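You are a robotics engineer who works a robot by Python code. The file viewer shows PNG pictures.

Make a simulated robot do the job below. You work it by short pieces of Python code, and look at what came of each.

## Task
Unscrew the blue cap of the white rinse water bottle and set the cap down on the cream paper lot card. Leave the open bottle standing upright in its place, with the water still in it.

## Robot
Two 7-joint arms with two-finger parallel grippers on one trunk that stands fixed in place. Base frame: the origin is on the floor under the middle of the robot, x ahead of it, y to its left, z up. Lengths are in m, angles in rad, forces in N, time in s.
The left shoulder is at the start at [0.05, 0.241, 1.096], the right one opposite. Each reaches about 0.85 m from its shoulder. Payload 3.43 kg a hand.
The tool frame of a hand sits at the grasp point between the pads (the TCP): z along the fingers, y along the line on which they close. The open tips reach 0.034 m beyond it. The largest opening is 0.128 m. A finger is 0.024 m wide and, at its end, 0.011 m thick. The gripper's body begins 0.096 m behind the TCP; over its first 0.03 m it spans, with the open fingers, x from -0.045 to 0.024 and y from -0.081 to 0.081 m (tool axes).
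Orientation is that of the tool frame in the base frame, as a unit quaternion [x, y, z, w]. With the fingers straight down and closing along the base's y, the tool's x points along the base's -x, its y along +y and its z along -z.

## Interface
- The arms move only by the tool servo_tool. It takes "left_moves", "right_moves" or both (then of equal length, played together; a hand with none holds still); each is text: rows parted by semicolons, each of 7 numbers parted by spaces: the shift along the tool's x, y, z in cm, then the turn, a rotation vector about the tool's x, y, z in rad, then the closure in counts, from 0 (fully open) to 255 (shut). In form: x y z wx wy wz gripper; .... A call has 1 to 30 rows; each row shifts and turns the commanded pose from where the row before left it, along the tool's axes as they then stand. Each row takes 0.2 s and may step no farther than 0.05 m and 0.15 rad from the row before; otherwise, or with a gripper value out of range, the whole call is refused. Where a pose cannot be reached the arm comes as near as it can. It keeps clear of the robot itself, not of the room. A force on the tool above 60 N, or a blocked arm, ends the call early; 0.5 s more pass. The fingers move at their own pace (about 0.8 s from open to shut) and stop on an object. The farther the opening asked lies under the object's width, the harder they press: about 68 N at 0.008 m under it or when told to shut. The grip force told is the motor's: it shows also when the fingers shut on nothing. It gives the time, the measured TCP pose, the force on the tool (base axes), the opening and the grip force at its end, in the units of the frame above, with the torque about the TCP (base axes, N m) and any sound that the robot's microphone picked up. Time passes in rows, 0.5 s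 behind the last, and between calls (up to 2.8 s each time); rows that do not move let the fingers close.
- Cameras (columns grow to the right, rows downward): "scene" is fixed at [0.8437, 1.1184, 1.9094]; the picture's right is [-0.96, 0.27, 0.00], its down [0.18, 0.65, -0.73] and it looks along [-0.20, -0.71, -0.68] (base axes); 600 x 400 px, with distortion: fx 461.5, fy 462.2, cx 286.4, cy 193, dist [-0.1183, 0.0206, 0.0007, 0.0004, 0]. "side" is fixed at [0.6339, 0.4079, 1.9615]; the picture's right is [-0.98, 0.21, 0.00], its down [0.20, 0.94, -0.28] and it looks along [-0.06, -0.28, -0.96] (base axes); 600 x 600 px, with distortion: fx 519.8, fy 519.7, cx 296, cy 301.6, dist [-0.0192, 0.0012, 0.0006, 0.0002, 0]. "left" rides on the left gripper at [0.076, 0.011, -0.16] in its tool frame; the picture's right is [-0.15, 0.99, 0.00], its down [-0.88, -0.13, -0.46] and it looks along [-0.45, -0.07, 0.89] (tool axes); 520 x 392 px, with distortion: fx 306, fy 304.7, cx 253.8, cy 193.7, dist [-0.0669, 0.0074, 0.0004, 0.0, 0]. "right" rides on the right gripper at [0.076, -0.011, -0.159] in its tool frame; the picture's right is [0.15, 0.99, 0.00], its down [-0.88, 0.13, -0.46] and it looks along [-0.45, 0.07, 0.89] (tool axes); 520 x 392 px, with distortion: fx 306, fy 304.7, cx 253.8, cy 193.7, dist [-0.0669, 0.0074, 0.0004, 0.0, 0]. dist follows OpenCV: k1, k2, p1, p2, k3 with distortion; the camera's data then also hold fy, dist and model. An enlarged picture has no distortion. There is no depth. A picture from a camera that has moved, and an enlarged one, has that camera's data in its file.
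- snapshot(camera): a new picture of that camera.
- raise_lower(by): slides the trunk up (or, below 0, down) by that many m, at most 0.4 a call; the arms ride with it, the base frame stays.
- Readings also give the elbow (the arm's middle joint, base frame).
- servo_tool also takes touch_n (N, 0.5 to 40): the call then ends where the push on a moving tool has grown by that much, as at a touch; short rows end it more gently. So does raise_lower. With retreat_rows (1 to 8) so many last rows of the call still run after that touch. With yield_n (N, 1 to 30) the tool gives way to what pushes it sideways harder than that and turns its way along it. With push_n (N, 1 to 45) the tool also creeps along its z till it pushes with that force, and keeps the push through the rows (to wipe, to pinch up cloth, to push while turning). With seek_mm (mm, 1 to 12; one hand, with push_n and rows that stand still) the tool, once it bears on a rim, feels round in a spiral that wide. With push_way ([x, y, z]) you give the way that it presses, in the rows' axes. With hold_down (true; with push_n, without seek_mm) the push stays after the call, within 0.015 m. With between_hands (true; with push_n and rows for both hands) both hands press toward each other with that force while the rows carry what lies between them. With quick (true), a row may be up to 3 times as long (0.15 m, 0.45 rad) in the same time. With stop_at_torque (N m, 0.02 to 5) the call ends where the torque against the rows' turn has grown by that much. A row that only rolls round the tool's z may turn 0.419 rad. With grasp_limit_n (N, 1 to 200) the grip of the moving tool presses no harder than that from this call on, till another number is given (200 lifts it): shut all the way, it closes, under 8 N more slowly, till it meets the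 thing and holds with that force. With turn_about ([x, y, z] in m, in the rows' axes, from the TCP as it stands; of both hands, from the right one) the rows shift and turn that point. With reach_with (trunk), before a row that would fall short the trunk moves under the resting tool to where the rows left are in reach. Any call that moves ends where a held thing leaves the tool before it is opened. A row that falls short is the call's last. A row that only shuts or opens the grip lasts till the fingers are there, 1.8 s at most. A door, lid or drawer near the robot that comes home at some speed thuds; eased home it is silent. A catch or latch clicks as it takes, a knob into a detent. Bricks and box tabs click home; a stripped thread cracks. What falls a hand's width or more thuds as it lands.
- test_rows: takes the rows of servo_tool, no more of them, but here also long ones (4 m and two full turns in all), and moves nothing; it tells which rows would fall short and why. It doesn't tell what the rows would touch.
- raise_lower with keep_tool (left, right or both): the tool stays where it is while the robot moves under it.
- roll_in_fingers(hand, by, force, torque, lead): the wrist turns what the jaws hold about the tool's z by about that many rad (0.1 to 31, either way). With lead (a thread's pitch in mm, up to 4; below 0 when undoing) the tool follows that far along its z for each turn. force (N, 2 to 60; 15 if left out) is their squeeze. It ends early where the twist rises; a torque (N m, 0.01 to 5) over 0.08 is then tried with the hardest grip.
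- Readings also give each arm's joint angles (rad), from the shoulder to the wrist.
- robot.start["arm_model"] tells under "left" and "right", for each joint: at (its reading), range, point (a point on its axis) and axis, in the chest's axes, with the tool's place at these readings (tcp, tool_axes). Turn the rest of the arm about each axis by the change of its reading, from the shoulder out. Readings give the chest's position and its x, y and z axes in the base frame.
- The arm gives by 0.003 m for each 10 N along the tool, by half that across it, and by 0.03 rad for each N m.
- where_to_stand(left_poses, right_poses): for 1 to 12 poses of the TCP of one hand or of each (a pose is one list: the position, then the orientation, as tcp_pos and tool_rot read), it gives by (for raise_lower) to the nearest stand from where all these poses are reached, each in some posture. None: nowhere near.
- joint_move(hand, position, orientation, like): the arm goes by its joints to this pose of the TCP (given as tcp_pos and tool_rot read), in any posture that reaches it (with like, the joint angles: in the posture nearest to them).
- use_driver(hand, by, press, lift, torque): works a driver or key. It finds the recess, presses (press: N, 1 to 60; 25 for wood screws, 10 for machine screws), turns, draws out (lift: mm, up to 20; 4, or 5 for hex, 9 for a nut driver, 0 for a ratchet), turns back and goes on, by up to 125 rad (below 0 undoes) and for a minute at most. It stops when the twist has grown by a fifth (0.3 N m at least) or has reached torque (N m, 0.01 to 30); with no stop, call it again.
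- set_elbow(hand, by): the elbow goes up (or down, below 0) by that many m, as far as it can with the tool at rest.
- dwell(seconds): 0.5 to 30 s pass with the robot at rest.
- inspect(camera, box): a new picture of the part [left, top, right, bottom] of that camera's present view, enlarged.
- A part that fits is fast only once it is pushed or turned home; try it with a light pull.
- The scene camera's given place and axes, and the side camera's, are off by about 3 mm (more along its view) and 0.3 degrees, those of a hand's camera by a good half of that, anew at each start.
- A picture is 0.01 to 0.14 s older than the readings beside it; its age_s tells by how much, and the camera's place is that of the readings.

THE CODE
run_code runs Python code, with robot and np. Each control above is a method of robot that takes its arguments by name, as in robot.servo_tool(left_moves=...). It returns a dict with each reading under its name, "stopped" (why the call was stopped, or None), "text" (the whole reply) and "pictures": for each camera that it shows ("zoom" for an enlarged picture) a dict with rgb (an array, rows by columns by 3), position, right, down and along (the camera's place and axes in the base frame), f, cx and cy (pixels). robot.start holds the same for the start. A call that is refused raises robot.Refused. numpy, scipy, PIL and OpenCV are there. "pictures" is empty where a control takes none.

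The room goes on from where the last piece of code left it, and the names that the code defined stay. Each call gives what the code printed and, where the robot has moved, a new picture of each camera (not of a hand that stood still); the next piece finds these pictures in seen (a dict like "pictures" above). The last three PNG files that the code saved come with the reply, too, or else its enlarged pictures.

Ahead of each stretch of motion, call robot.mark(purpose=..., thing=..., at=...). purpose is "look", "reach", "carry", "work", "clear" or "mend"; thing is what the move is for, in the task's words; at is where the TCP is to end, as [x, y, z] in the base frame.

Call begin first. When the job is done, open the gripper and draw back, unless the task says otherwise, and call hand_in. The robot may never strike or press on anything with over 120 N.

Request:
begin()

```text
The code runs in /workdir/runs/start0.
clock: 0.0
left_tcp_pos: [0.3813, 0.221, 1.2024]
left_tool_rot: [0.0, 1.0, 0.0, 0.0]
left_ft_force: [0.2, 0.6, 0.5]
left_moment: [0.01, -0.02, 0.0]
left_grip_width: 0.1281
left_grip_force: 0.1
left_joint angles: [-0.37, 2.56, 0.949, 1.484, -0.663, 1.847, -2.428]
left_elbow: [0.1568, 0.3984, 1.3408]
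right_tcp_pos: [0.3556, -0.1099, 1.2937]
right_tool_rot: [0.0, 1.0, 0.001, 0.002]
right_ft_force: [0.4, -0.1, -0.2]
right_moment: [0.02, 0.02, -0.03]
right_grip_width: 0.1281
right_grip_force: 0.0
right_joint angles: [2.834, 0.18, -2.199, 1.054, -0.393, 2.011, -2.41]
right_elbow: [0.1528, -0.2797, 1.3854]
trunk travel left (down, up): [-0.267, 0.134]
chest position: [0.0002, -0.0003, 1.0957]
chest axes: [[1.0, 0.0, 0.0], [0.0, 1.0, 0.0], [0.0, 0.0, 1.0]]
at 0 s; pictures: scene, right, left, side
```

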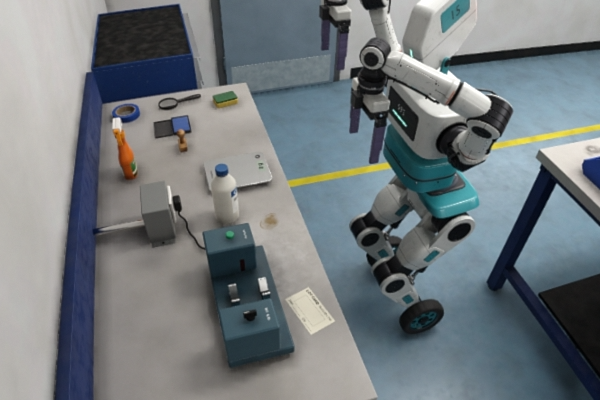

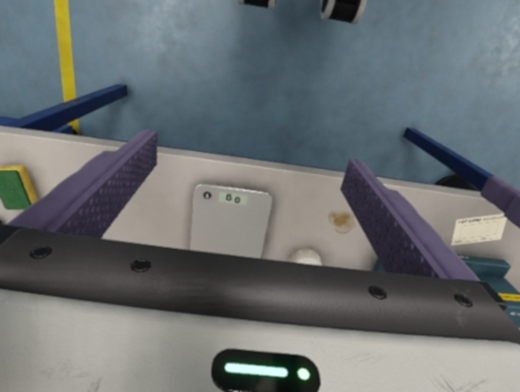

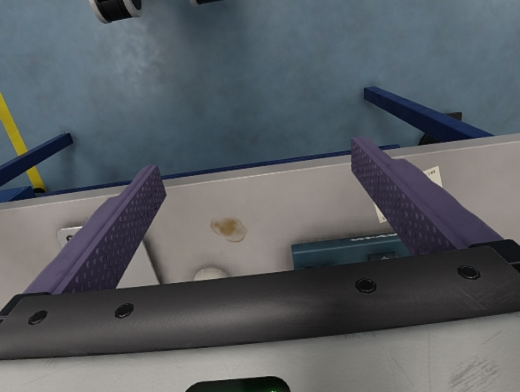

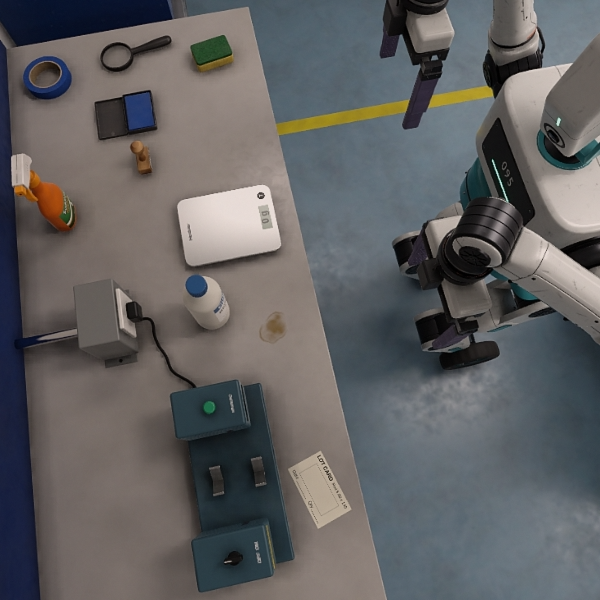

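```python
import numpy as np, cv2
from PIL import Image
print(robot.start.keys())
for k,v in robot.start['pictures'].items():
    print(k,{a:(b if a!='rgb' else b.shape) for a,b in v.items()})
print(robot.start['arm_model'])
z1=robot.inspect(camera='side',box=[160,250,260,350])
z2=robot.inspect(camera='scene',box=[180,150,270,240])
z3=robot.inspect(camera='side',box=[270,440,370,540])
for z in (z1,z2,z3):
    print(z['text']);print({a:(b if a!='rgb' else b.shape) for a,b in z['pictures']['zoom'].items()})
```

```text
dict_keys(['stopped', 'text', 'clock', 'left_tcp_pos', 'left_tool_rot', 'left_ft_force', 'left_moment', 'left_grip_width', 'left_grip_force', 'left_joint angles', 'left_elbow', 'right_tcp_pos', 'right_tool_rot', 'right_ft_force', 'right_moment', 'right_grip_width', 'right_grip_force', 'right_joint angles', 'right_elbow', 'trunk travel left (down, up)', 'chest position', 'chest axes', 'pictures', 'arm_model'])
scene {'position': array([0.8437, 1.1184, 1.9094]), 'right': array([-0.9634,  0.2679,  0.    ]), 'down': array([ 0.1817,  0.6534, -0.7348]), 'along': array([-0.1969, -0.708 , -0.6782]), 'f': 461.5, 'cx': 286.4, 'cy': 193.0, 'fy': 462.2, 'dist': array([-0.1183,  0.0206,  0.0007,  0.0004,  0.    ]), 'model': 'radial', 'age_s': 0.118, 'rgb': (400, 600, 3)}
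right {'position': array([ 0.2797, -0.1227,  1.4522]), 'right': array([-0.1468,  0.9892,  0.001 ]), 'down': array([0.879 , 0.1299, 0.4588]), 'along': array([ 0.4537,  0.0683, -0.8886]), 'f': 306.0, 'cx': 253.8, 'cy': 193.7, 'fy': 304.7, 'dist': array([-0.0669,  0.0074,  0.0004,  0.    ,  0.    ]), 'model': 'radial', 'age_s': 0.131, 'rgb': (392, 520, 3)}
left {'position': array([0.3062, 0.2323, 1.362 ]), 'right': array([ 1.450e-01,  9.895e-01, -1.000e-04]), 'down': array([ 0.8808, -0.129 ,  0.4556]), 'along': array([ 0.4508, -0.0661, -0.8902]), 'f': 306.0, 'cx': 253.8, 'cy': 193.7, 'fy': 304.7, 'dist': array([-0.0669,  0.0074,  0.0004,  0.    ,  0.    ]), 'model': 'radial', 'age_s': 0.128, 'rgb': (392, 520, 3)}
side {'position': array([0.6339, 0.4079, 1.9615]), 'right': array([-0.9779,  0.2093,  0.    ]), 'down': array([ 0.2006,  0.9374, -0.2847]), 'along': array([-0.0596, -0.2784, -0.9586]), 'f': 519.8, 'cx': 296.0, 'cy': 301.6, 'fy': 519.7, 'dist': array([-0.0192,  0.0012,  0.0006,  0.0002,  0.    ]), 'model': 'radial', 'age_s': 0.111, 'rgb': (600, 600, 3)}
{'left': {'at': [-0.37036, 2.55987, 0.94981, 1.48405, -0.66323, 1.84673, -2.42828], 'range': [[-1.15192, 2.96706], [-0.40143, 2.56563], [-2.56563, 2.56563], [0.03491, 2.51327], [-2.86234, 2.86234], [-2.00713, 2.00713], [-3.00197, 3.00197]], 'point': [[0.05, 0.1767, 0.0], [0.05, 0.2411, 0.0], [0.0781, 0.2922, 0.0724], [0.1578, 0.3979, 0.2456], [0.2325, 0.3496, 0.2869], [0.3809, 0.2212, 0.3426], [0.3809, 0.2212, 0.2876]], 'axis': [[0.0, -1.0, 0.0], [0.9322, 0.0, -0.3619], [-0.3024, -0.5494, -0.7789], [0.6425, 0.4861, -0.5923], [-0.7276, 0.6294, -0.2728], [0.6542, 0.7563, 0.0], [-0.0003, 0.0002, 1.0]], 'slides': [False, False, False, False, False, False, False], 'tcp': [0.381, 0.2211, 0.1066], 'tool_axes': [[-1.0, -0.0002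, -0.0003], [-0.0002, 1.0, -0.0002], [0.0003, -0.0002, -1.0]]}, 'right': {'at': [2.83389, 0.17977, -2.19929, 1.05418, -0.39218, 2.00992, -2.40978], 'range': [[-1.15192, 2.96706], [-0.40143, 2.56563], [-2.56563, 2.56563], [0.03491, 2.51327], [-2.86234, 2.86234], [-2.00713, 2.00713], [-3.00197, 3.00197]], 'point': [[0.05, -0.1768, 0.0], [0.05, -0.2412, 0.0], [0.0777, -0.2578, 0.0872], [0.1544, -0.2806, 0.2899], [0.2182, -0.2337, 0.3477], [0.3554, -0.1105, 0.435], [0.3555, -0.1104, 0.38]], 'axis': [[0.0, -1.0, 0.0], [0.9531, 0.0, -0.3028], [0.2979, -0.1788, 0.9377], [-0.7391, 0.5785, 0.3451], [0.6724, 0.6038, 0.4281], [-0.668, 0.7442, -0.0003], [0.0026, 0.002, -1.0]], 'slides': [False, False, False, False, False, False, False], 'tcp': [0.356, -0.11, 0.199], 'tool_axes': [[-1.0, 0.0003, -0.0026], [0.0003, 1.0, 0.002], [0.0026, 0.002, -1.0]]}}
5.98 times; it has an f, cx and cy of its own
{'position': array([0.6339, 0.4079, 1.9615]), 'right': array([-0.9779,  0.2093,  0.    ]), 'down': array([ 0.2006,  0.9374, -0.2847]), 'along': array([-0.0596, -0.2784, -0.9586]), 'f': 3110.6, 'cx': 815.2, 'cy': 309.5, 'age_s': 0.111, 'rgb': (600, 600, 3)}
4.37 times; it has an f, cx and cy of its own
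{'position': array([0.8437, 1.1184, 1.9094]), 'right': array([-0.9634,  0.2679,  0.    ]), 'down': array([ 0.1817,  0.6534, -0.7348]), 'along': array([-0.1969, -0.708 , -0.6782]), 'f': 2016.3, 'cx': 569.9, 'cy': 189.0, 'age_s': 0.118, 'rgb': (396, 600, 3)}
5.95 times; it has an f, cx and cy of its own
{'position': array([0.6339, 0.4079, 1.9615]), 'right': array([-0.9779,  0.2093,  0.    ]), 'down': array([ 0.2006,  0.9374, -0.2847]), 'along': array([-0.0596, -0.2784, -0.9586]), 'f': 3095.3, 'cx': 156.5, 'cy': -825.1, 'age_s': 0.111, 'rgb': (600, 600, 3)}
at 0 s; pictures: 002_zoom.png, 003_zoom.png, 004_zoom.png
```

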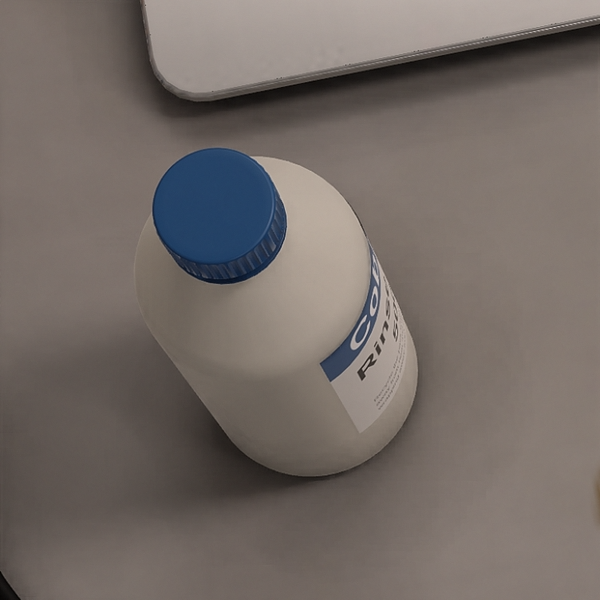

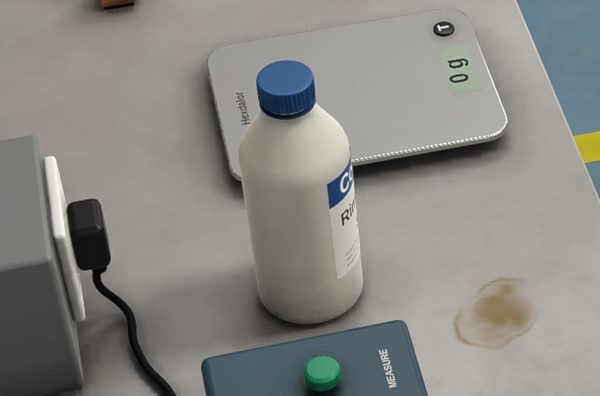

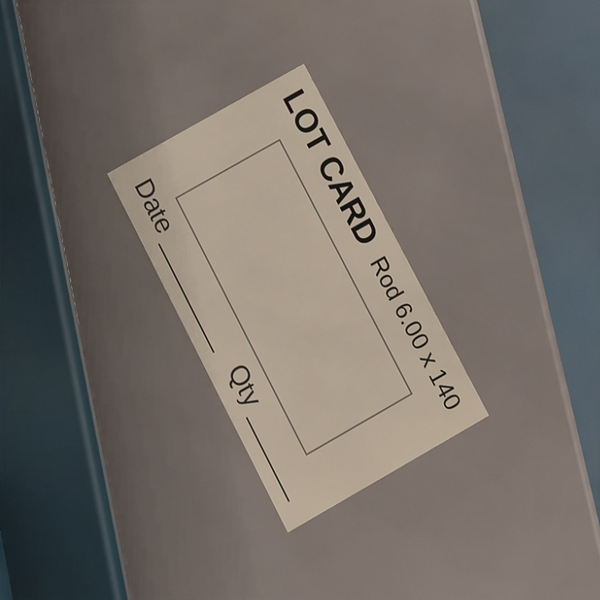

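```python
Z1,Z2,Z3=[z['pictures']['zoom'] for z in (z1,z2,z3)]
Z4=robot.inspect(camera='scene',box=[265,280,355,340])['pictures']['zoom']
Z5=robot.inspect(camera='scene',box=[175,155,275,230])['pictures']['zoom']
Z6=robot.inspect(camera='right',box=[420,190,520,265])['pictures']['zoom']
def ray(P,u,v):
    fy=P.get('fy',P['f'])
    if 'dist' in P:
        K=np.array([[P['f'],0,P['cx']],[0,fy,P['cy']],[0,0,1]])
        x,y=cv2.undistortPoints(np.array([[[u,v]]],float),K,np.array(P['dist']))[0,0]
    else:
        x,y=(u-P['cx'])/P['f'],(v-P['cy'])/fy
    d=x*np.array(P['right'])+y*np.array(P['down'])+np.array(P['along'])
    return np.array(P['position']),d/np.linalg.norm(d)
def tri(*rs):
    A=np.zeros((3,3));b=np.zeros(3)
    for o,d in rs:
        M=np.eye(3)-np.outer(d,d);A+=M;b+=M@o
    p=np.linalg.solve(A,b)
    return p,[round(float(np.linalg.norm(np.cross(p-o,d))),4) for o,d in rs]
def onz(r,z):
    o,d=r;return o+d*(z-o[2])/d[2]
def proj(P,p):
    p=np.atleast_2d(p)-np.array(P['position'])
    c=np.stack([p@np.array(P['right']),p@np.array(P['down']),p@np.array(P['along'])],1)
    K=np.array([[P['f'],0,P['cx']],[0,P.get('fy',P['f']),P['cy']],[0,0,1]])
    return cv2.projectPoints(c,np.zeros(3),np.zeros(3),K,np.array(P.get('dist',np.zeros(5)),float))[0][:,0]
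np.set_printoptions(precision=4,suppress=True)
print(tri(ray(Z1,213,206),ray(Z2,285,77.5)))
```

```text
(array([0.75  , 0.0754, 1.0594]), [0.0008, 0.0008])
at 0 s; pictures: 005_zoom.png, 006_zoom.png, 007_zoom.png
```

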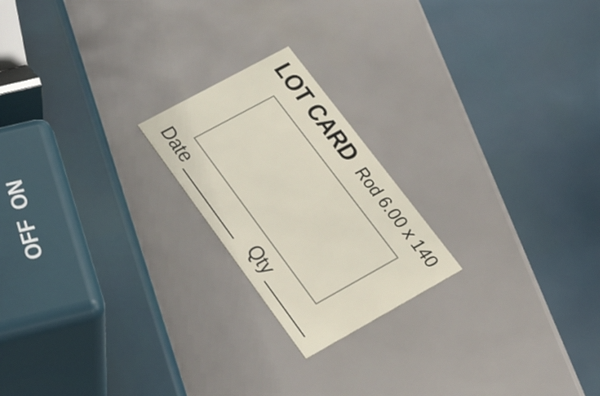

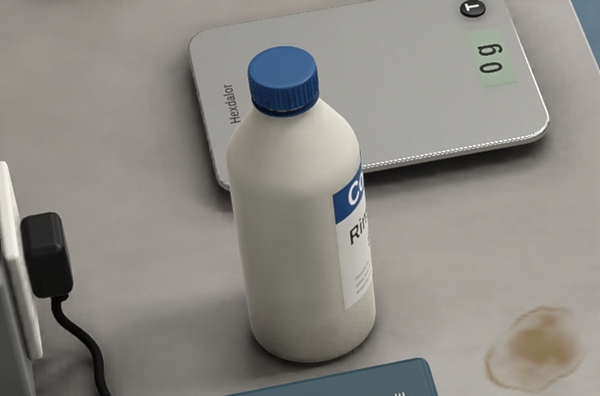

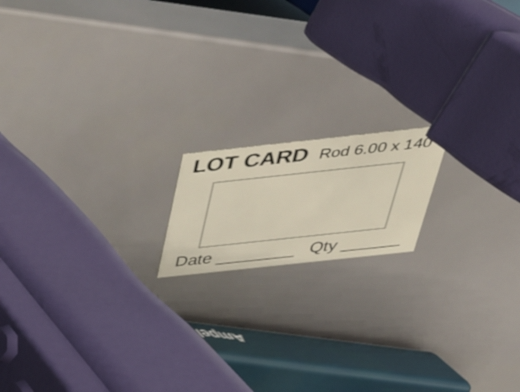

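```python
c3=[(304,64),(489,415),(288,532),(107,174)]
c4=[(289,46),(462,268),(306,358),(138,125)]
c6=[(183,154),None,(414,251),(158,277)]
cs=[]
for a,b,c in zip(c3,c4,c6):
    p=tri(ray(Z3,*a),ray(Z4,*b));print(p);cs.append(p[0])
    if c: print('   ',tri(ray(Z3,*a),ray(Z4,*b),ray(Z6,*c)))
print(np.mean(cs,0))
def circ(c,r,z,n=80):
    t=np.linspace(0,2*np.pi,n)
    return np.stack([c[0]+r*np.cos(t),c[1]+r*np.sin(t),np.full(n,z)],1)
def overlay(P,curves,name,s=2):
    im=cv2.resize(np.ascontiguousarray(P['rgb']),None,fx=s,fy=s,interpolation=cv2.INTER_CUBIC)
    for cv in curves:
        uv=(proj(P,cv)+0.5)*s-0.5
        cv2.polylines(im,[np.round(uv*16).astype(np.int32)],False,(255,0,0),1,cv2.LINE_AA,4)
    Image.fromarray(im).save(name)
B=np.array([0.75,0.0754])
cv_=[circ(B,0.019,1.0594),circ(B,0.019,1.042),circ(B,0.037,1.0),circ(B,0.037,0.875)]
overlay(Z1,cv_,'a.png');overlay(Z5,cv_,'b.png')
```

```text
(array([0.5828, 0.4087, 0.862 ]), [0.0002, 0.0002])
    (array([0.5821, 0.4074, 0.8582]), [0.0014, 0.0011, 0.0009])
(array([0.5483, 0.5302, 0.863 ]), [0.0007, 0.0007])
(array([0.6209, 0.5513, 0.8629]), [0.0004, 0.0004])
    (array([0.62  , 0.5505, 0.859 ]), [0.0014, 0.0014, 0.0012])
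(array([0.6557, 0.4297, 0.862 ]), [0.0, 0.0])
    (array([0.655 , 0.4286, 0.8583]), [0.0013, 0.0011, 0.001])
[0.6019 0.48   0.8625]
at 0 s; pictures: a.png, b.png
```

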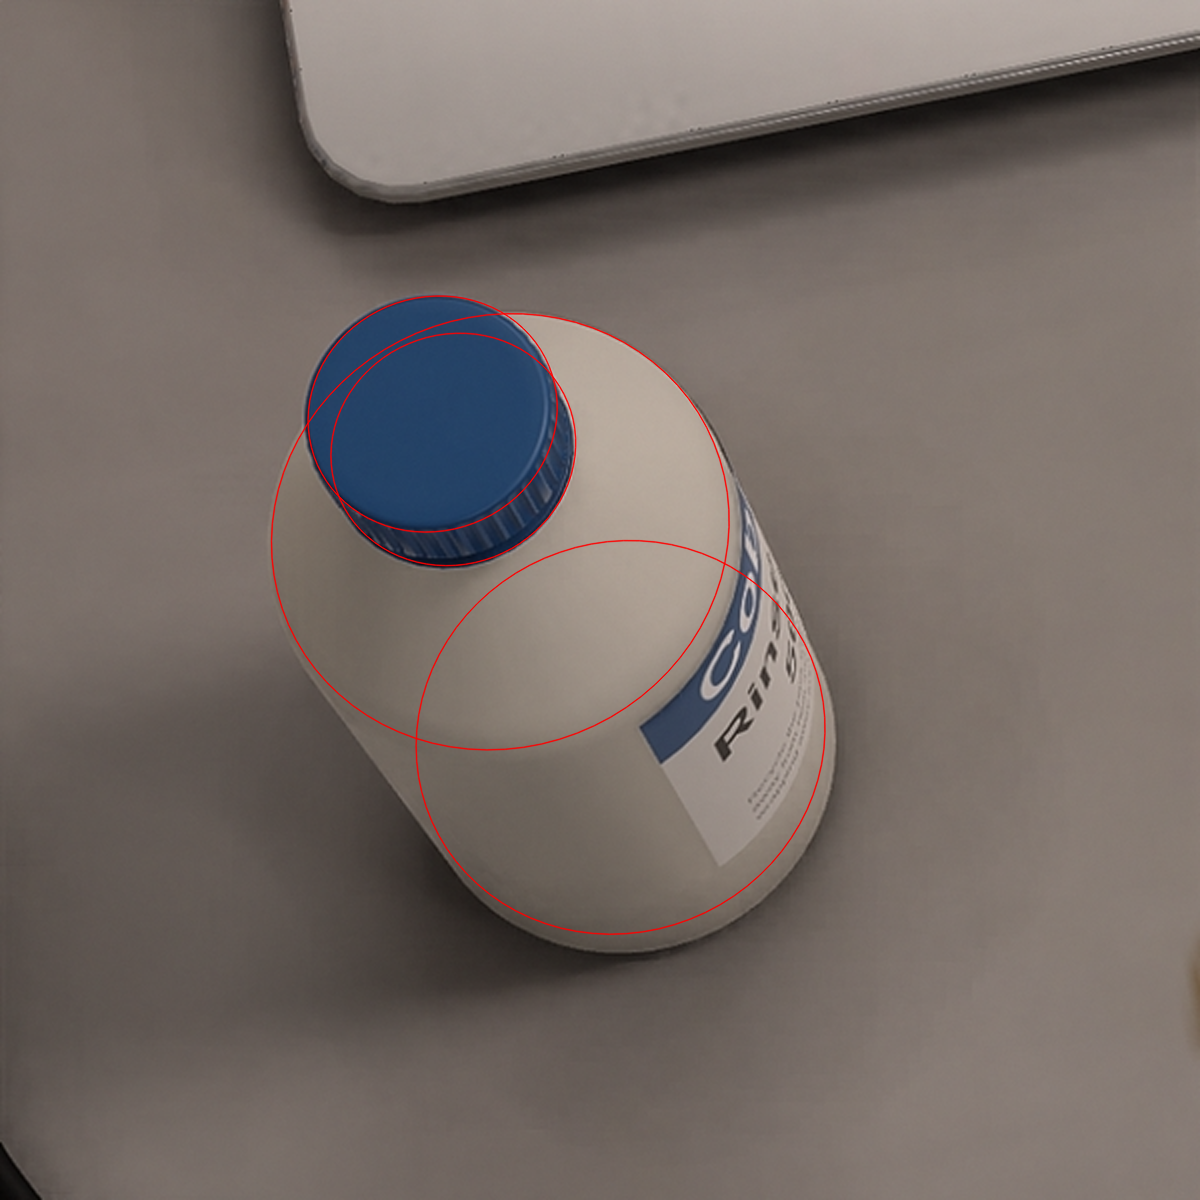

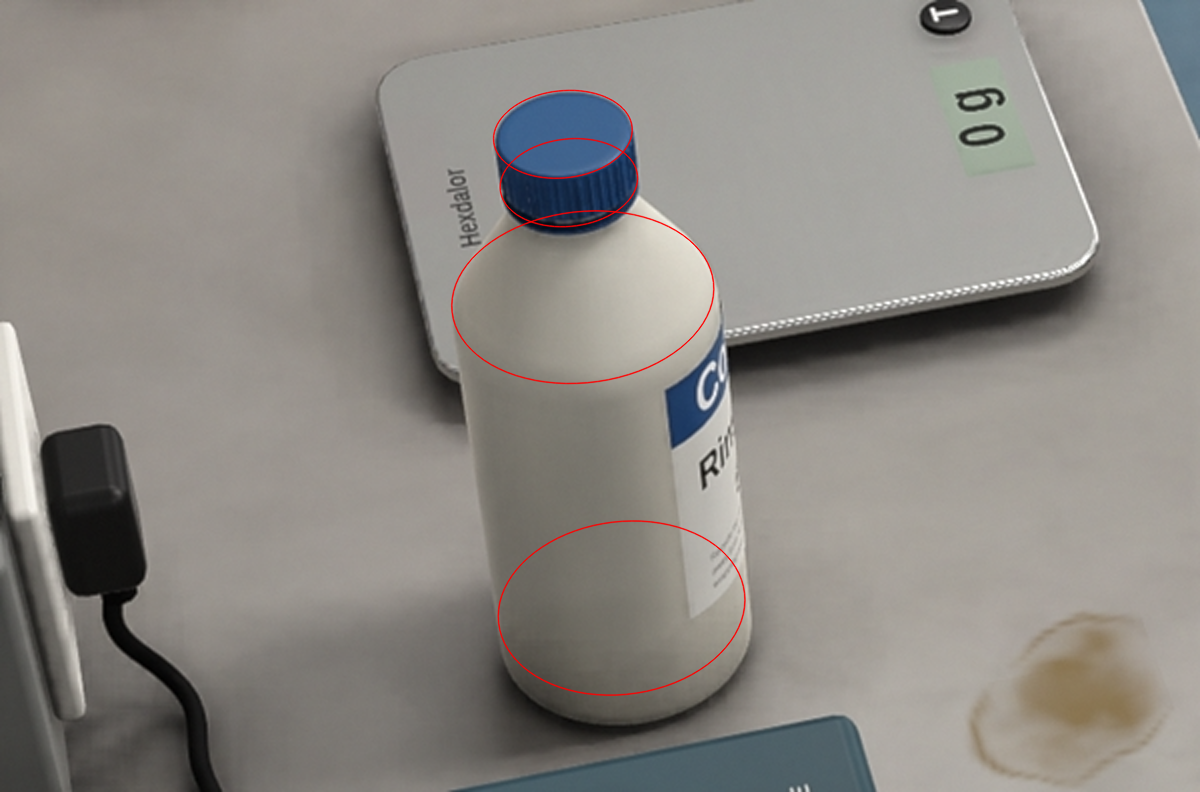

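```python
from scipy.spatial.transform import Rotation as Rot, Slerp
S=robot.start['pictures']['side'];C=robot.start['pictures']['scene']
print('edge',[onz(ray(S,*p),0.86) for p in [(249,8),(300,232),(320,315),(386,598)]])
print('scale',[onz(ray(S,*p),0.875) for p in [(177,201),(269,183),(282,249),(186,268)]])
print('green',tri(ray(S,209,407),ray(C,229.5,234)))
print('knob',tri(ray(S,233,558),ray(C,250,314)))
print('tester corners',tri(ray(S,240,380),ray(C,249,223)),tri(ray(S,170,392),ray(C,204,231)),tri(ray(S,265,522),ray(C,272,299)),tri(ray(S,274,574),ray(C,279,328)))
down=[0,1,0,0]
print(robot.where_to_stand(left_poses=[[0.75,0.075,1.077]+down])['text'])
print(robot.where_to_stand(left_poses=[[0.602,0.48,0.897]+down])['text'])
print(robot.where_to_stand(left_poses=[[0.595,0.465,0.897]+down])['text'])
print(robot.where_to_stand(left_poses=[[0.52,0.07,1.10]+down,[0.52,0.07,1.15]+down])['text'])
def Rside(yaw,tilt,camup=False):
    z=np.array([np.cos(yaw)*np.cos(tilt),np.sin(yaw)*np.cos(tilt),-np.sin(tilt)])
    y=np.array([-np.sin(yaw),np.cos(yaw),0])*(-1 if camup else 1)
    return np.stack([np.cross(y,z),y,z],1)
for cu in (0,1):
  for t in (0,15,25,35):
    q=list(Rot.from_matrix(Rside(np.radians(24),np.radians(t),cu)).as_quat())
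    print(cu,t,robot.where_to_stand(right_poses=[[0.75,0.075,0.96]+q,[0.52,0.06,0.98]+q])['text'])
```

```text
edge [array([ 0.5168, -0.7411,  0.86  ]), array([ 0.5214, -0.0737,  0.86  ]), array([0.5203, 0.129 , 0.86  ]), array([0.5212, 0.6982, 0.86  ])]
scale [array([ 0.7852, -0.2034,  0.875 ]), array([ 0.5675, -0.2044,  0.875 ]), array([ 0.5713, -0.0349,  0.875 ]), array([ 0.7894, -0.0352,  0.875 ])]
green (array([0.7694, 0.2927, 1.0106]), [0.0002, 0.0002])
knob (array([0.7702, 0.5464, 1.0138]), [0.0007, 0.0007])
tester corners (array([0.7082, 0.2538, 0.9958]), [0.001, 0.001]) (array([0.8349, 0.2499, 0.9968]), [0.0026, 0.0026]) (array([0.7091, 0.505 , 0.9904]), [0.0006, 0.0006]) (array([0.7118, 0.5874, 0.9943]), [0.0014, 0.0014])
by: None
by: None
by: None
by: 0.1
0 0 by: -0.1
0 15 by: 0.0
0 25 by: 0.0
0 35 by: 0.0
1 0 by: -0.1
1 15 by: 0.0
1 25 by: 0.0
1 35 by: 0.0
at 0 s; pictures: scene, side
```

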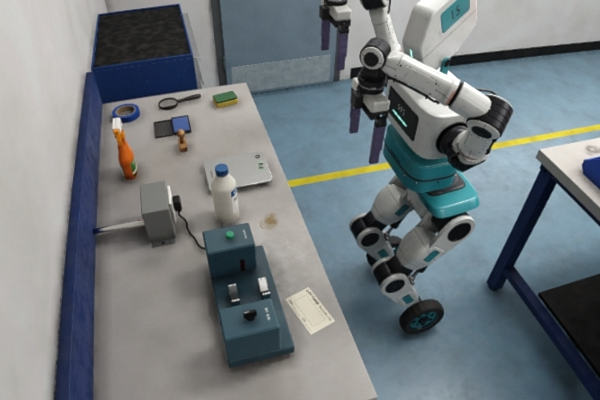

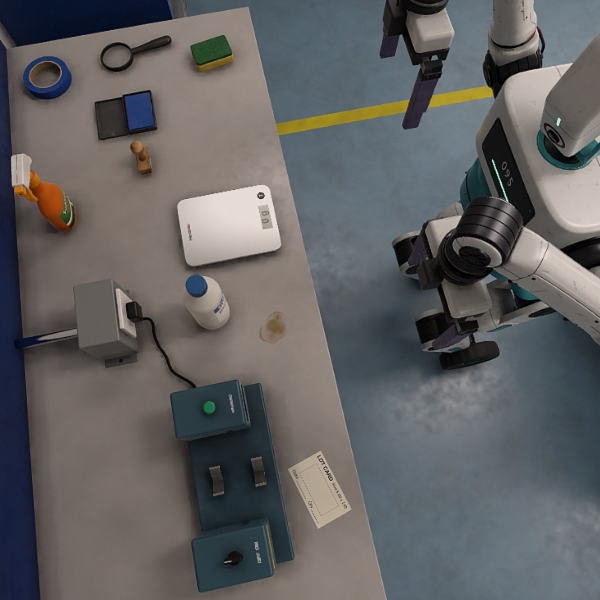

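```python
AM=robot.start['arm_model']
def fk(h,q,chest=np.array([0,0,1.0957]),full=False):
    m=AM[h];R=np.eye(3);t=np.zeros(3);pts=[]
    for i in range(7):
        a=np.array(m['axis'][i]);a=a/np.linalg.norm(a);p=np.array(m['point'][i])
        pts.append(R@p+t+chest)
        Ri=Rot.from_rotvec(a*(q[i]-m['at'][i])).as_matrix()
        t=R@(p-Ri@p)+t;R=R@Ri
    P=R@np.array(m['tcp'])+t+chest;RR=R@np.array(m['tool_axes']).T
    return (P,RR,pts) if full else (P,RR)
for e in (0.035,0.2,0.3,0.4,0.5,0.6,0.7,0.8,1.0,2.0,2.5):
    q=list(AM['left']['at']);q[3]=e
    _,_,pts=fk('left',q,full=True);print(e,round(np.linalg.norm(pts[5]-pts[1]),4))
def pose(r,h): return np.array(r[h+'_tcp_pos']),Rot.from_quat(r[h+'_tool_rot']).as_matrix()
def rows(p0,R0,path):
    out=[]
    for p,R,g in path:
        d=R0.T@(np.array(p)-p0)*100;w=Rot.from_matrix(R0.T@R).as_rotvec()
        out.append(' '.join(f'{x:.4f}' for x in d)+' '+' '.join(f'{x:.5f}' for x in w)+f' {int(round(g))}')
        p0,R0=np.array(p),R
    return '; '.join(out)
def line(p0,R0,p1,R1,n,g0,g1=None,ease=True):
    g1=g0 if g1 is None else g1
    w=Rot.from_matrix(R0.T@R1).as_rotvec();out=[]
    for i in range(1,n+1):
        s=i/n
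        if ease: s=0.3*s+0.7*(1-np.cos(np.pi*s))/2
        out.append((np.array(p0)+(np.array(p1)-p0)*s,R0@Rot.from_rotvec(w*s).as_matrix(),g0+(g1-g0)*s))
    return out
RD=np.diag([-1.,1,-1])
def Rdown(yaw): return Rot.from_euler('z',yaw).as_matrix()@RD
pl,Rl=pose(robot.start,'left');pr,Rr=pose(robot.start,'right')
for tgt in ([0.602,0.48,0.897],[0.595,0.465,0.897],[0.595,0.45,0.897],[0.585,0.46,0.897],[0.52,0.1,1.10],[0.5,0.1,1.14],[0.48,0.1,1.14]):
    w=np.array(tgt)+[0,0,0.236]-[0.05,0.241,1.096]
    print(tgt,round(np.linalg.norm(w),4),robot.test_rows(left_moves=rows(pl,Rl,line(pl,Rl,tgt,RD,15,0,ease=False)))['text'])
```

```text
0.035 0.6107
0.2 0.611
0.3 0.6092
0.4 0.6058
0.5 0.601
0.6 0.5946
0.7 0.5868
0.8 0.5775
1.0 0.5546
2.0 0.3633
2.5 0.2305
[0.602, 0.48, 0.897] 0.6027 left hand would fall short: row 13, 14, 15 (row 13: joint 1, 7 at its end (1 is at the shoulder); short by 0.02 m and 0.0 rad; another posture of the arm reaches the last pose; with reach_with the robot looks for a place from which the rows are in reach)
[0.595, 0.465, 0.897] 0.5904 left hand would fall short: row 14, 15 (row 14: joint 1, 7 at its end (1 is at the shoulder); short by 0.031 m and 0.0 rad; another posture of the arm reaches the last pose; with reach_with the robot looks for a place from which the rows are in reach)
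[0.595, 0.45, 0.897] 0.5849 left hand would fall short: row 14, 15 (row 14: joint 1, 7 at its end (1 is at the shoulder); short by 0.019 m and 0.0 rad; another posture of the arm reaches the last pose; with reach_with the robot looks for a place from which the rows are in reach)
[0.585, 0.46, 0.897] 0.5793 left hand would fall short: row 14, 15 (row 14: joint 1, 7 at its end (1 is at the shoulder); short by 0.018 m and 0.0 rad; another posture of the arm reaches the last pose; with reach_with the robot looks for a place from which the rows are in reach)
[0.52, 0.1, 1.1] 0.5462 left hand would fall short: row 5, 6, 7, 8, 9, 10, 11, 12, 13, 14, 15 (row 5: joint 2, 6 at its end (1 is at the shoulder); short by 0.004 m and 0.0 rad; another posture of the arm reaches the last pose; with reach_with the robot looks for a place from which the rows are in reach)
[0.5, 0.1, 1.14] 0.5484 left hand would fall short: row 5, 6, 7, 8, 9, 10, 11, 12, 13, 14, 15 (row 5: joint 2, 6 at its end (1 is at the shoulder); short by 0.008 m and 0.0 rad; another posture of the arm reaches the last pose; with reach_with the robot looks for a place from which the rows are in reach)
[0.48, 0.1, 1.14] 0.5321 left hand would fall short: row 6, 7, 8, 9, 10, 11, 12, 13, 14, 15 (row 6: joint 2, 6 at its end (1 is at the shoulder); short by 0.013 m and 0.0 rad; another posture of the arm reaches the last pose; with reach_with the robot looks for a place from which the rows are in reach)
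at 0 s; pictures: scene, side
```

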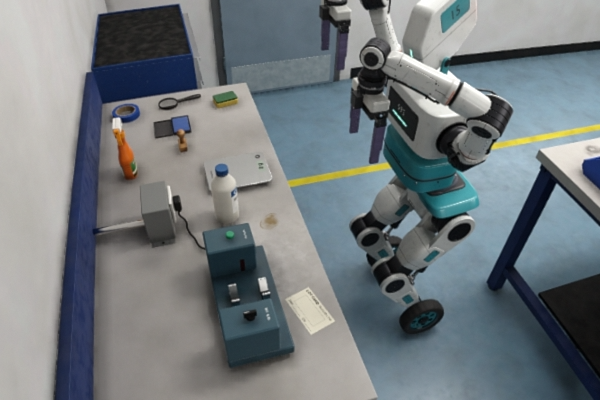

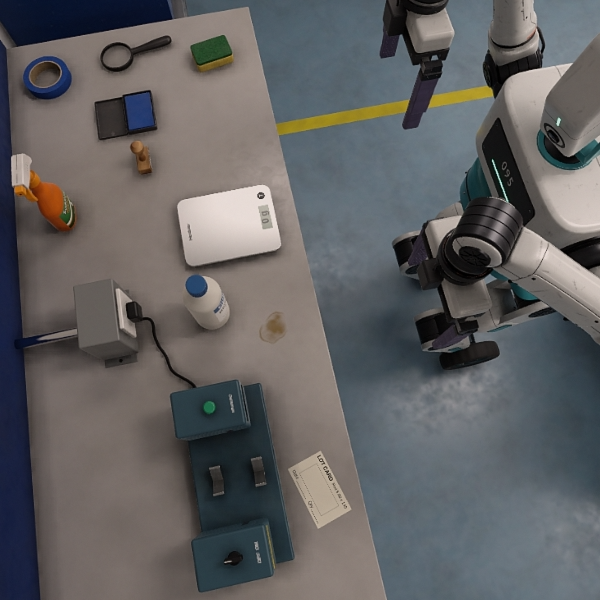

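```python
from scipy.optimize import least_squares
LIM=np.array(AM['left']['range'])
def ik(h,p,R,q0,dz=0,reg=1e-3,margin=0.0,fix=None):
    ch=np.array([0,0,1.0957+dz]);q0=np.clip(q0,LIM[:,0]+margin+1e-6,LIM[:,1]-margin-1e-6)
    def f(q):
        P,RR=fk(h,q,ch)
        e=[(P-p),0.3*Rot.from_matrix(R.T@RR).as_rotvec(),reg*(q-q0)]
        if fix: e.append([q[fix[0]]-fix[1]])
        return np.concatenate(e)
    s=least_squares(f,q0,bounds=(LIM[:,0]+margin,LIM[:,1]-margin),max_nfev=60)
    return s.x,np.linalg.norm(s.fun[:6]),fk(h,s.x,ch,True)[2][3]
for name,p,dz in (('cap',[0.50,0.10,1.10],0),('cap',[0.50,0.10,1.14],0),('cap',[0.50,0.10,1.14],0.06),('cap',[0.56,0.10,1.12],0.08),('card',[0.598,0.47,0.897],0.0),('card',[0.598,0.47,0.897],0.06)):
    print(name,p,dz)
    q=np.array([2.2,0.3,-1.8,1.0,0,1.8,0])
    for q3 in (-2.5,-2.2,-1.9,-1.57,-1.2,-0.8):
        q[6]=-2
        q,e,el=ik('left',np.array(p),Rdown(-1.0),q,dz,fix=(2,q3));print('  ',q.round(2),round(e,4),el.round(2))
```

```text
cap [0.5, 0.1, 1.1] 0
   [ 2.71  0.14 -2.48  1.7  -0.64  1.07 -3.  ] 0.1323 [0.19 0.27 1.37]
   [ 2.51  0.27 -2.19  1.55 -0.8   1.36 -3.  ] 0.0893 [0.24 0.31 1.33]
   [ 2.3   0.35 -1.9   1.45 -0.98  1.6  -3.  ] 0.0608 [0.28 0.33 1.29]
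   [ 2.08  0.36 -1.57  1.37 -1.18  1.82 -3.  ] 0.0402 [0.31 0.33 1.24]
   [ 1.84  0.35 -1.2   1.36 -1.42  2.01 -3.  ] 0.0314 [0.34 0.33 1.18]
   [ 1.53  0.4  -0.82  1.55 -1.64  2.01 -3.  ] 0.0948 [0.34 0.35 1.1 ]
cap [0.5, 0.1, 1.14] 0
   [ 2.76  0.12 -2.47  1.62 -0.57  1.17 -3.  ] 0.1469 [0.18 0.27 1.38]
   [ 2.57  0.25 -2.19  1.49 -0.74  1.43 -3.  ] 0.1025 [0.22 0.3  1.35]
   [ 2.36  0.32 -1.89  1.39 -0.92  1.65 -3.  ] 0.0724 [0.27 0.32 1.3 ]
   [ 2.15  0.34 -1.57  1.3  -1.13  1.87 -3.  ] 0.0501 [0.3  0.32 1.26]
   [ 1.91  0.34 -1.2   1.32 -1.38  2.01 -3.  ] 0.0444 [0.33 0.33 1.2 ]
   [ 1.62  0.39 -0.82  1.49 -1.6   2.01 -3.  ] 0.1059 [0.34 0.35 1.12]
cap [0.5, 0.1, 1.14] 0.06
   [ 2.68  0.14 -2.48  1.73 -0.68  1.03 -3.  ] 0.1248 [0.2  0.27 1.43]
   [ 2.48  0.28 -2.19  1.58 -0.83  1.34 -3.  ] 0.0829 [0.24 0.31 1.39]
   [ 2.27  0.36 -1.9   1.47 -1.    1.57 -3.  ] 0.0554 [0.28 0.33 1.34]
   [ 2.04  0.37 -1.57  1.4  -1.21  1.8  -3.  ] 0.0358 [0.31 0.34 1.29]
   [ 1.8   0.35 -1.2   1.37 -1.45  2.01 -3.  ] 0.0259 [0.34 0.33 1.23]
   [ 1.49  0.41 -0.82  1.57 -1.67  2.01 -3.  ] 0.0894 [0.34 0.35 1.15]
cap [0.56, 0.1, 1.12] 0.08
   [ 2.51  0.1  -2.48  1.6  -0.79  0.99 -3.  ] 0.1282 [0.24 0.26 1.42]
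   [ 2.33  0.24 -2.19  1.47 -0.96  1.28 -3.  ] 0.0966 [0.28 0.3  1.38]
   [ 2.14  0.32 -1.9   1.39 -1.14  1.51 -3.  ] 0.0768 [0.31 0.32 1.33]
   [ 1.93  0.34 -1.57  1.33 -1.35  1.73 -3.  ] 0.0643 [0.33 0.33 1.28]
   [ 1.71  0.3  -1.2   1.31 -1.61  1.96 -3.  ] 0.0603 [0.35 0.32 1.22]
   [ 1.43  0.31 -0.82  1.45 -1.85  2.01 -3.  ] 0.0942 [0.35 0.32 1.15]
card [0.598, 0.47, 0.897] 0.0
   [ 2.17  0.86 -2.5   1.72 -1.72  1.02 -3.  ] 0.1871 [0.23 0.47 1.2 ]
   [ 1.99  0.94 -2.2   1.71 -1.78  1.22 -3.  ] 0.1922 [0.23 0.48 1.16]
   [ 1.8   1.   -1.9   1.71 -1.84  1.38 -3.  ] 0.1981 [0.23 0.49 1.13]
   [ 1.58  1.02 -1.58  1.72 -1.9   1.53 -3.  ] 0.2056 [0.23 0.5  1.1 ]
   [ 1.32  1.03 -1.21  1.76 -1.96  1.68 -3.  ] 0.2161 [0.22 0.5  1.06]
   [ 1.06  1.   -0.81  1.82 -2.    1.83 -3.  ] 0.2316 [0.21 0.49 1.02]
card [0.598, 0.47, 0.897] 0.06
   [ 2.03  0.85 -2.5   1.67 -1.79  0.92 -3.  ] 0.1743 [0.25 0.47 1.24]
   [ 1.86  0.94 -2.2   1.67 -1.87  1.11 -3.  ] 0.1815 [0.24 0.48 1.2 ]
   [ 1.66  1.   -1.91  1.68 -1.94  1.27 -3.  ] 0.1894 [0.23 0.49 1.17]
   [ 1.44  1.03 -1.58  1.71 -2.01  1.41 -3.  ] 0.1991 [0.23 0.5  1.13]
   [ 1.18  1.04 -1.21  1.76 -2.08  1.55 -3.  ] 0.2122 [0.21 0.5  1.1 ]
   [ 0.89  1.04 -0.81  1.85 -2.13  1.66 -3.  ] 0.231 [0.19 0.5  1.06]
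at 0 s; pictures: none, as the robot has not moved
```

```python
for name,p,dz in (('cap',[0.50,0.10,1.10],0),('cap',[0.50,0.10,1.14],0),('cap',[0.50,0.10,1.14],0.06),('cap',[0.56,0.10,1.12],0.08),('card',[0.598,0.47,0.897],0.0),('card',[0.598,0.47,0.897],0.06)):
    print(name,p,dz)
    q=np.array([2.2,0.3,-1.8,1.0,0,1.8,0])
    for q3 in (-2.5,-2.2,-1.9,-1.57,-1.2,-0.8,-0.4):
        q[6]=0
        q,e,el=ik('left',np.array(p),Rdown(2.5),q,dz,fix=(2,q3));print('  ',q.round(2),round(e,4),el.round(2))
    print('  branch as now')
    q=np.array(AM['left']['at'])
    for q3 in (0.0,0.3,0.6,0.95,1.3,1.6):
        q[6]=0
        q,e,el=ik('left',np.array(p),Rdown(2.5),q,dz,fix=(2,q3));print('  ',q.round(2),round(e,4),el.round(2))
```

```text
cap [0.5, 0.1, 1.1] 0
   [ 2.53  0.07 -2.5   1.18 -0.4   1.49 -0.09] 0.0 [0.24 0.25 1.34]
   [ 2.4   0.2  -2.2   1.18 -0.68  1.59  0.07] 0.0 [0.27 0.29 1.31]
   [ 2.25  0.28 -1.9   1.18 -0.93  1.72  0.2 ] 0.0 [0.29 0.31 1.28]
   [ 2.06  0.31 -1.57  1.18 -1.18  1.88  0.29] 0.0 [0.32 0.32 1.24]
   [ 1.84  0.33 -1.2   1.27 -1.45  2.01  0.38] 0.021 [0.34 0.32 1.18]
   [ 1.54  0.38 -0.82  1.48 -1.67  2.01  0.41] 0.0932 [0.34 0.34 1.1 ]
   [ 1.22  0.38 -0.44  1.64 -1.89  2.01  0.28] 0.1711 [0.33 0.35 1.01]
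  branch as now
   [-0.03  2.57  0.04  2.01 -0.22  0.88 -0.56] 0.2283 [0.08 0.41 1.36]
   [-0.21  2.57  0.33  1.87 -0.4   1.02 -0.29] 0.1746 [0.12 0.4  1.35]
   [-0.4   2.57  0.62  1.74 -0.58  1.17 -0.06] 0.1285 [0.17 0.4  1.33]
   [-0.64  2.57  0.96  1.62 -0.79  1.37  0.15] 0.0889 [0.22 0.4  1.3 ]
   [-0.88  2.57  1.3   1.54 -1.    1.58  0.29] 0.067 [0.26 0.39 1.26]
   [-1.09  2.57  1.6   1.52 -1.18  1.75  0.37] 0.062 [0.29 0.39 1.22]
cap [0.5, 0.1, 1.14] 0
   [ 2.55  0.04 -2.5   1.05 -0.37  1.62 -0.12] 0.0 [0.24 0.24 1.34]
   [ 2.43  0.16 -2.2   1.05 -0.64  1.7   0.02] 0.0 [0.26 0.27 1.32]
   [ 2.29  0.23 -1.9   1.04 -0.89  1.81  0.14] 0.0 [0.28 0.29 1.29]
   [ 2.13  0.25 -1.57  1.04 -1.15  1.95  0.23] 0.0 [0.31 0.3  1.26]
   [ 1.91  0.32 -1.21  1.22 -1.41  2.01  0.36] 0.0355 [0.33 0.32 1.2 ]
   [ 1.62  0.37 -0.82  1.43 -1.63  2.01  0.41] 0.1046 [0.34 0.34 1.12]
   [ 1.32  0.35 -0.44  1.57 -1.86  2.01  0.29] 0.1819 [0.34 0.34 1.04]
  branch as now
   [ 0.02  2.57  0.05  1.96 -0.2   0.97 -0.56] 0.2372 [0.06 0.41 1.36]
   [-0.16  2.57  0.33  1.82 -0.36  1.09 -0.3 ] 0.1833 [0.11 0.4  1.35]
   [-0.35  2.57  0.62  1.7  -0.54  1.24 -0.08] 0.1376 [0.16 0.4  1.34]
   [-0.58  2.57  0.96  1.58 -0.75  1.43  0.12] 0.0988 [0.21 0.4  1.31]
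   [-0.82  2.57  1.3   1.5  -0.95  1.62  0.26] 0.0774 [0.25 0.39 1.28]
   [-1.02  2.57  1.6   1.48 -1.13  1.78  0.35] 0.0726 [0.28 0.39 1.24]
cap [0.5, 0.1, 1.14] 0.06
   [ 2.52  0.08 -2.5   1.24 -0.42  1.44 -0.07] 0.0 [0.24 0.26 1.4 ]
   [ 2.38  0.22 -2.2   1.24 -0.71  1.54  0.1 ] 0.0 [0.27 0.29 1.37]
   [ 2.22  0.3  -1.9   1.24 -0.96  1.68  0.22] 0.0 [0.29 0.32 1.33]
   [ 2.03  0.33 -1.57  1.24 -1.2   1.85  0.31] 0.0 [0.32 0.32 1.29]
   [ 1.8   0.33 -1.2   1.29 -1.47  2.01  0.39] 0.0141 [0.34 0.32 1.23]
   [ 1.5   0.39 -0.82  1.5  -1.7   2.01  0.4 ] 0.0876 [0.34 0.34 1.15]
   [ 1.18  0.37 -0.43  1.66 -1.92  2.01  0.25] 0.1655 [0.33 0.35 1.06]
  branch as now
   [-0.06  2.57  0.04  2.03 -0.24  0.84 -0.56] 0.2244 [0.09 0.41 1.41]
   [-0.24  2.57  0.33  1.89 -0.42  0.98 -0.28] 0.1708 [0.13 0.4  1.41]
   [-0.43  2.57  0.62  1.77 -0.61  1.13 -0.04] 0.1246 [0.18 0.4  1.39]
   [-0.67  2.57  0.96  1.64 -0.82  1.34  0.16] 0.0847 [0.23 0.4  1.36]
   [-0.92  2.57  1.3   1.56 -1.03  1.56  0.3 ] 0.0624 [0.27 0.39 1.32]
   [-1.12  2.57  1.6   1.54 -1.2   1.73  0.38] 0.0573 [0.29 0.39 1.27]
cap [0.56, 0.1, 1.12] 0.08
   [ 2.3   0.02 -2.5   0.96 -0.48  1.47 -0.14] 0.0 [0.29 0.24 1.37]
   [ 2.19  0.13 -2.2   0.96 -0.78  1.56 -0.02] 0.0 [0.31 0.26 1.35]
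   [ 2.06  0.19 -1.9   0.96 -1.05  1.67  0.07] 0.0 [0.32 0.28 1.32]
   [ 1.91  0.22 -1.57  0.96 -1.34  1.82  0.13] 0.0 [0.34 0.29 1.28]
   [ 1.74  0.19 -1.2   0.96 -1.66  1.99  0.15] 0.0 [0.35 0.28 1.23]
   [ 1.89 -0.24 -0.8   0.03 -2.25  1.98 -0.36] 0.0416 [0.33 0.15 1.28]
   [ 1.88 -0.25 -0.4   0.03 -2.66  1.98 -0.36] 0.0416 [0.33 0.16 1.28]
  branch as now
   [-0.22  2.57  0.05  1.96 -0.21  0.73 -0.66] 0.2417 [0.13 0.41 1.43]
   [-0.4   2.57  0.33  1.81 -0.45  0.86 -0.33] 0.1875 [0.17 0.4  1.41]
   [-0.58  2.57  0.62  1.69 -0.68  1.03 -0.09] 0.1418 [0.21 0.4  1.39]
   [-0.81  2.57  0.96  1.57 -0.91  1.26  0.11] 0.1032 [0.25 0.4  1.35]
   [-1.04  2.57  1.3   1.49 -1.14  1.47  0.22] 0.0822 [0.29 0.39 1.31]
   [-1.15  2.57  1.59  1.48 -1.27  1.68  0.31] 0.0865 [0.3  0.39 1.29]
card [0.598, 0.47, 0.897] 0.0
   [ 1.89  0.58 -2.5   0.59 -0.8   1.42 -0.82] 0.0 [0.31 0.4  1.16]
   [ 1.82  0.64 -2.2   0.59 -1.06  1.49 -0.77] 0.0 [0.3  0.41 1.15]
   [ 1.74  0.67 -1.9   0.59 -1.31  1.56 -0.74] 0.0 [0.3  0.42 1.13]
   [ 1.64  0.69 -1.57  0.59 -1.58  1.64 -0.73] 0.0 [0.3  0.42 1.11]
   [ 1.53  0.67 -1.2   0.59 -1.88  1.73 -0.75] 0.0 [0.3  0.42 1.09]
   [ 1.42  0.62 -0.8   0.59 -2.22  1.82 -0.8 ] 0.0 [0.31 0.41 1.07]
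   [ 1.35  0.53 -0.4   0.59 -2.61  1.9  -0.89] 0.0 [0.32 0.39 1.05]
  branch as now
   [-0.93  2.57  0.01  1.   -0.27  1.07 -1.  ] 0.056 [0.27 0.41 1.23]
   [-1.09  2.57  0.3   0.81 -0.54  1.25 -0.85] 0.018 [0.29 0.4  1.2 ]
   [-1.15  2.5   0.6   0.78 -0.83  1.34 -0.75] 0.0132 [0.29 0.42 1.18]
   [-1.15  2.31  0.94  1.01 -1.2   1.4  -0.57] 0.0397 [0.26 0.46 1.17]
   [-1.15  2.14  1.27  1.21 -1.43  1.59 -0.46] 0.1023 [0.22 0.49 1.16]
   [-1.15  2.14  1.55  1.15 -1.52  1.83 -0.49] 0.1769 [0.22 0.49 1.17]
card [0.598, 0.47, 0.897] 0.06
   [ 1.79  0.59 -2.5   0.6  -0.78  1.31 -0.82] 0.0 [0.31 0.4  1.2 ]
   [ 1.72  0.64 -2.2   0.6  -1.05  1.37 -0.77] 0.0 [0.31 0.41 1.18]
   [ 1.63  0.68 -1.9   0.6  -1.3   1.45 -0.74] 0.0 [0.3  0.42 1.16]
   [ 1.53  0.69 -1.57  0.6  -1.57  1.53 -0.73] 0.0 [0.3  0.42 1.15]
   [ 1.41  0.68 -1.2   0.6  -1.86  1.62 -0.74] 0.0 [0.3  0.42 1.12]
   [ 1.31  0.62 -0.8   0.6  -2.2   1.72 -0.79] 0.0 [0.31 0.41 1.1 ]
   [ 1.23  0.53 -0.4   0.6  -2.58  1.79 -0.87] 0.0 [0.31 0.39 1.08]
  branch as now
   [-1.05  2.57  0.01  1.01 -0.23  0.97 -1.03] 0.0555 [0.29 0.41 1.27]
   [-1.15  2.57  0.3   0.88 -0.56  1.11 -0.81] 0.021 [0.3  0.41 1.25]
   [-1.15  2.41  0.6   1.   -0.92  1.16 -0.65] 0.034 [0.27 0.44 1.24]
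   [-1.15  2.2   0.94  1.21 -1.28  1.3  -0.47] 0.0731 [0.23 0.48 1.22]
   [-1.15  2.05  1.26  1.35 -1.45  1.54 -0.41] 0.146 [0.2  0.51 1.21]
   [-1.15  2.03  1.53  1.32 -1.51  1.79 -0.43] 0.2248 [0.19 0.51 1.22]
at 0 s; pictures: none, as the robot has not moved
```

```python
q0=np.array(AM['left']['at']);q0[6]=0
for z in (1.10,1.14):
    print('z',z)
    for y in (0.18,0.22,0.26,0.30,0.34):
        print(y,[round(ik('left',np.array([x,y,z]),Rdown(2.5),q0,0,margin=0.02)[1],3) for x in (0.38,0.42,0.46,0.50,0.54,0.57)])
for p in ([0.602,0.48,0.897],[0.595,0.478,0.897],[0.59,0.477,0.897]):
  for dz in (0,-0.03,-0.06,-0.1):
    out=[]
    for lean in (0,2,4,6):
        d=np.array([0.55,0.24,0]);d/=np.linalg.norm(d)
        R=Rot.from_rotvec(np.cross([0,0,-1],d)*np.radians(lean)).as_matrix()@Rdown(2.5)
        q,e,_=ik('left',np.array(p),R,q0,dz,margin=0.02);out.append(round(e,4))
    print(p,dz,out,q.round(2))
```

```text
z 1.1
0.18 [np.float64(0.0), np.float64(0.0), np.float64(0.001), np.float64(0.021), np.float64(0.042), np.float64(0.06)]
0.22 [np.float64(0.0), np.float64(0.0), np.float64(0.0), np.float64(0.0), np.float64(0.024), np.float64(0.042)]
0.26 [np.float64(0.0), np.float64(0.0), np.float64(0.0), np.float64(0.0), np.float64(0.008), np.float64(0.028)]
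0.3 [np.float64(0.0), np.float64(0.0), np.float64(0.0), np.float64(0.0), np.float64(0.0), np.float64(0.016)]
0.34 [np.float64(0.0), np.float64(0.0), np.float64(0.0), np.float64(0.0), np.float64(0.0), np.float64(0.008)]
z 1.14
0.18 [np.float64(0.0), np.float64(0.0), np.float64(0.013), np.float64(0.033), np.float64(0.055), np.float64(0.072)]
0.22 [np.float64(0.0), np.float64(0.0), np.float64(0.0), np.float64(0.014), np.float64(0.037), np.float64(0.055)]
0.26 [np.float64(0.0), np.float64(0.0), np.float64(0.0), np.float64(0.0), np.float64(0.022), np.float64(0.041)]
0.3 [np.float64(0.0), np.float64(0.0), np.float64(0.0), np.float64(0.0), np.float64(0.01), np.float64(0.03)]
0.34 [np.float64(0.0), np.float64(0.0), np.float64(0.0), np.float64(0.0), np.float64(0.003), np.float64(0.023)]
[0.602, 0.48, 0.897] 0 [np.float64(0.0163), np.float64(0.01), np.float64(0.0038), np.float64(0.0)] [-1.13  2.51  0.51  0.8  -0.78  1.23 -0.77]
[0.602, 0.48, 0.897] -0.03 [np.float64(0.013), np.float64(0.0067), np.float64(0.0003), np.float64(0.0)] [-1.13  2.47  0.69  0.77 -0.93  1.34 -0.74]
[0.602, 0.48, 0.897] -0.06 [np.float64(0.0119), np.float64(0.0055), np.float64(0.0), np.float64(0.0)] [-1.11  2.48  0.73  0.72 -0.96  1.42 -0.75]
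[0.602, 0.48, 0.897] -0.1 [np.float64(0.0138), np.float64(0.0074), np.float64(0.0011), np.float64(0.0)] [-1.07  2.52  0.74  0.63 -0.95  1.51 -0.79]
[0.595, 0.478, 0.897] 0 [np.float64(0.0106), np.float64(0.0043), np.float64(0.0), np.float64(0.0)] [-1.13  2.44  0.63  0.86 -0.92  1.25 -0.7 ]
[0.595, 0.478, 0.897] -0.03 [np.float64(0.0073), np.float64(0.001), np.float64(0.0), np.float64(0.0)] [-1.11  2.43  0.72  0.84 -0.99  1.34 -0.7 ]
[0.595, 0.478, 0.897] -0.06 [np.float64(0.0062), np.float64(0.0), np.float64(0.0), np.float64(0.0)] [-1.07  2.45  0.72  0.8  -0.98  1.4  -0.72]
[0.595, 0.478, 0.897] -0.1 [np.float64(0.0081), np.float64(0.0018), np.float64(0.0), np.float64(0.0)] [-1.04  2.49  0.73  0.71 -0.97  1.49 -0.75]
[0.59, 0.477, 0.897] 0 [np.float64(0.0066), np.float64(0.0003), np.float64(0.0), np.float64(0.0)] [-1.12  2.42  0.67  0.91 -0.97  1.25 -0.68]
[0.59, 0.477, 0.897] -0.03 [np.float64(0.0033), np.float64(0.0), np.float64(0.0), np.float64(0.0)] [-1.09  2.41  0.71  0.88 -1.    1.33 -0.68]
[0.59, 0.477, 0.897] -0.06 [np.float64(0.0022), np.float64(0.0), np.float64(0.0), np.float64(0.0)] [-1.05  2.43  0.72  0.85 -0.99  1.39 -0.7 ]
[0.59, 0.477, 0.897] -0.1 [np.float64(0.0041), np.float64(0.0), np.float64(0.0), np.float64(0.0)] [-1.01  2.47  0.73  0.77 -0.98  1.48 -0.73]
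at 0 s; pictures: none, as the robot has not moved
```

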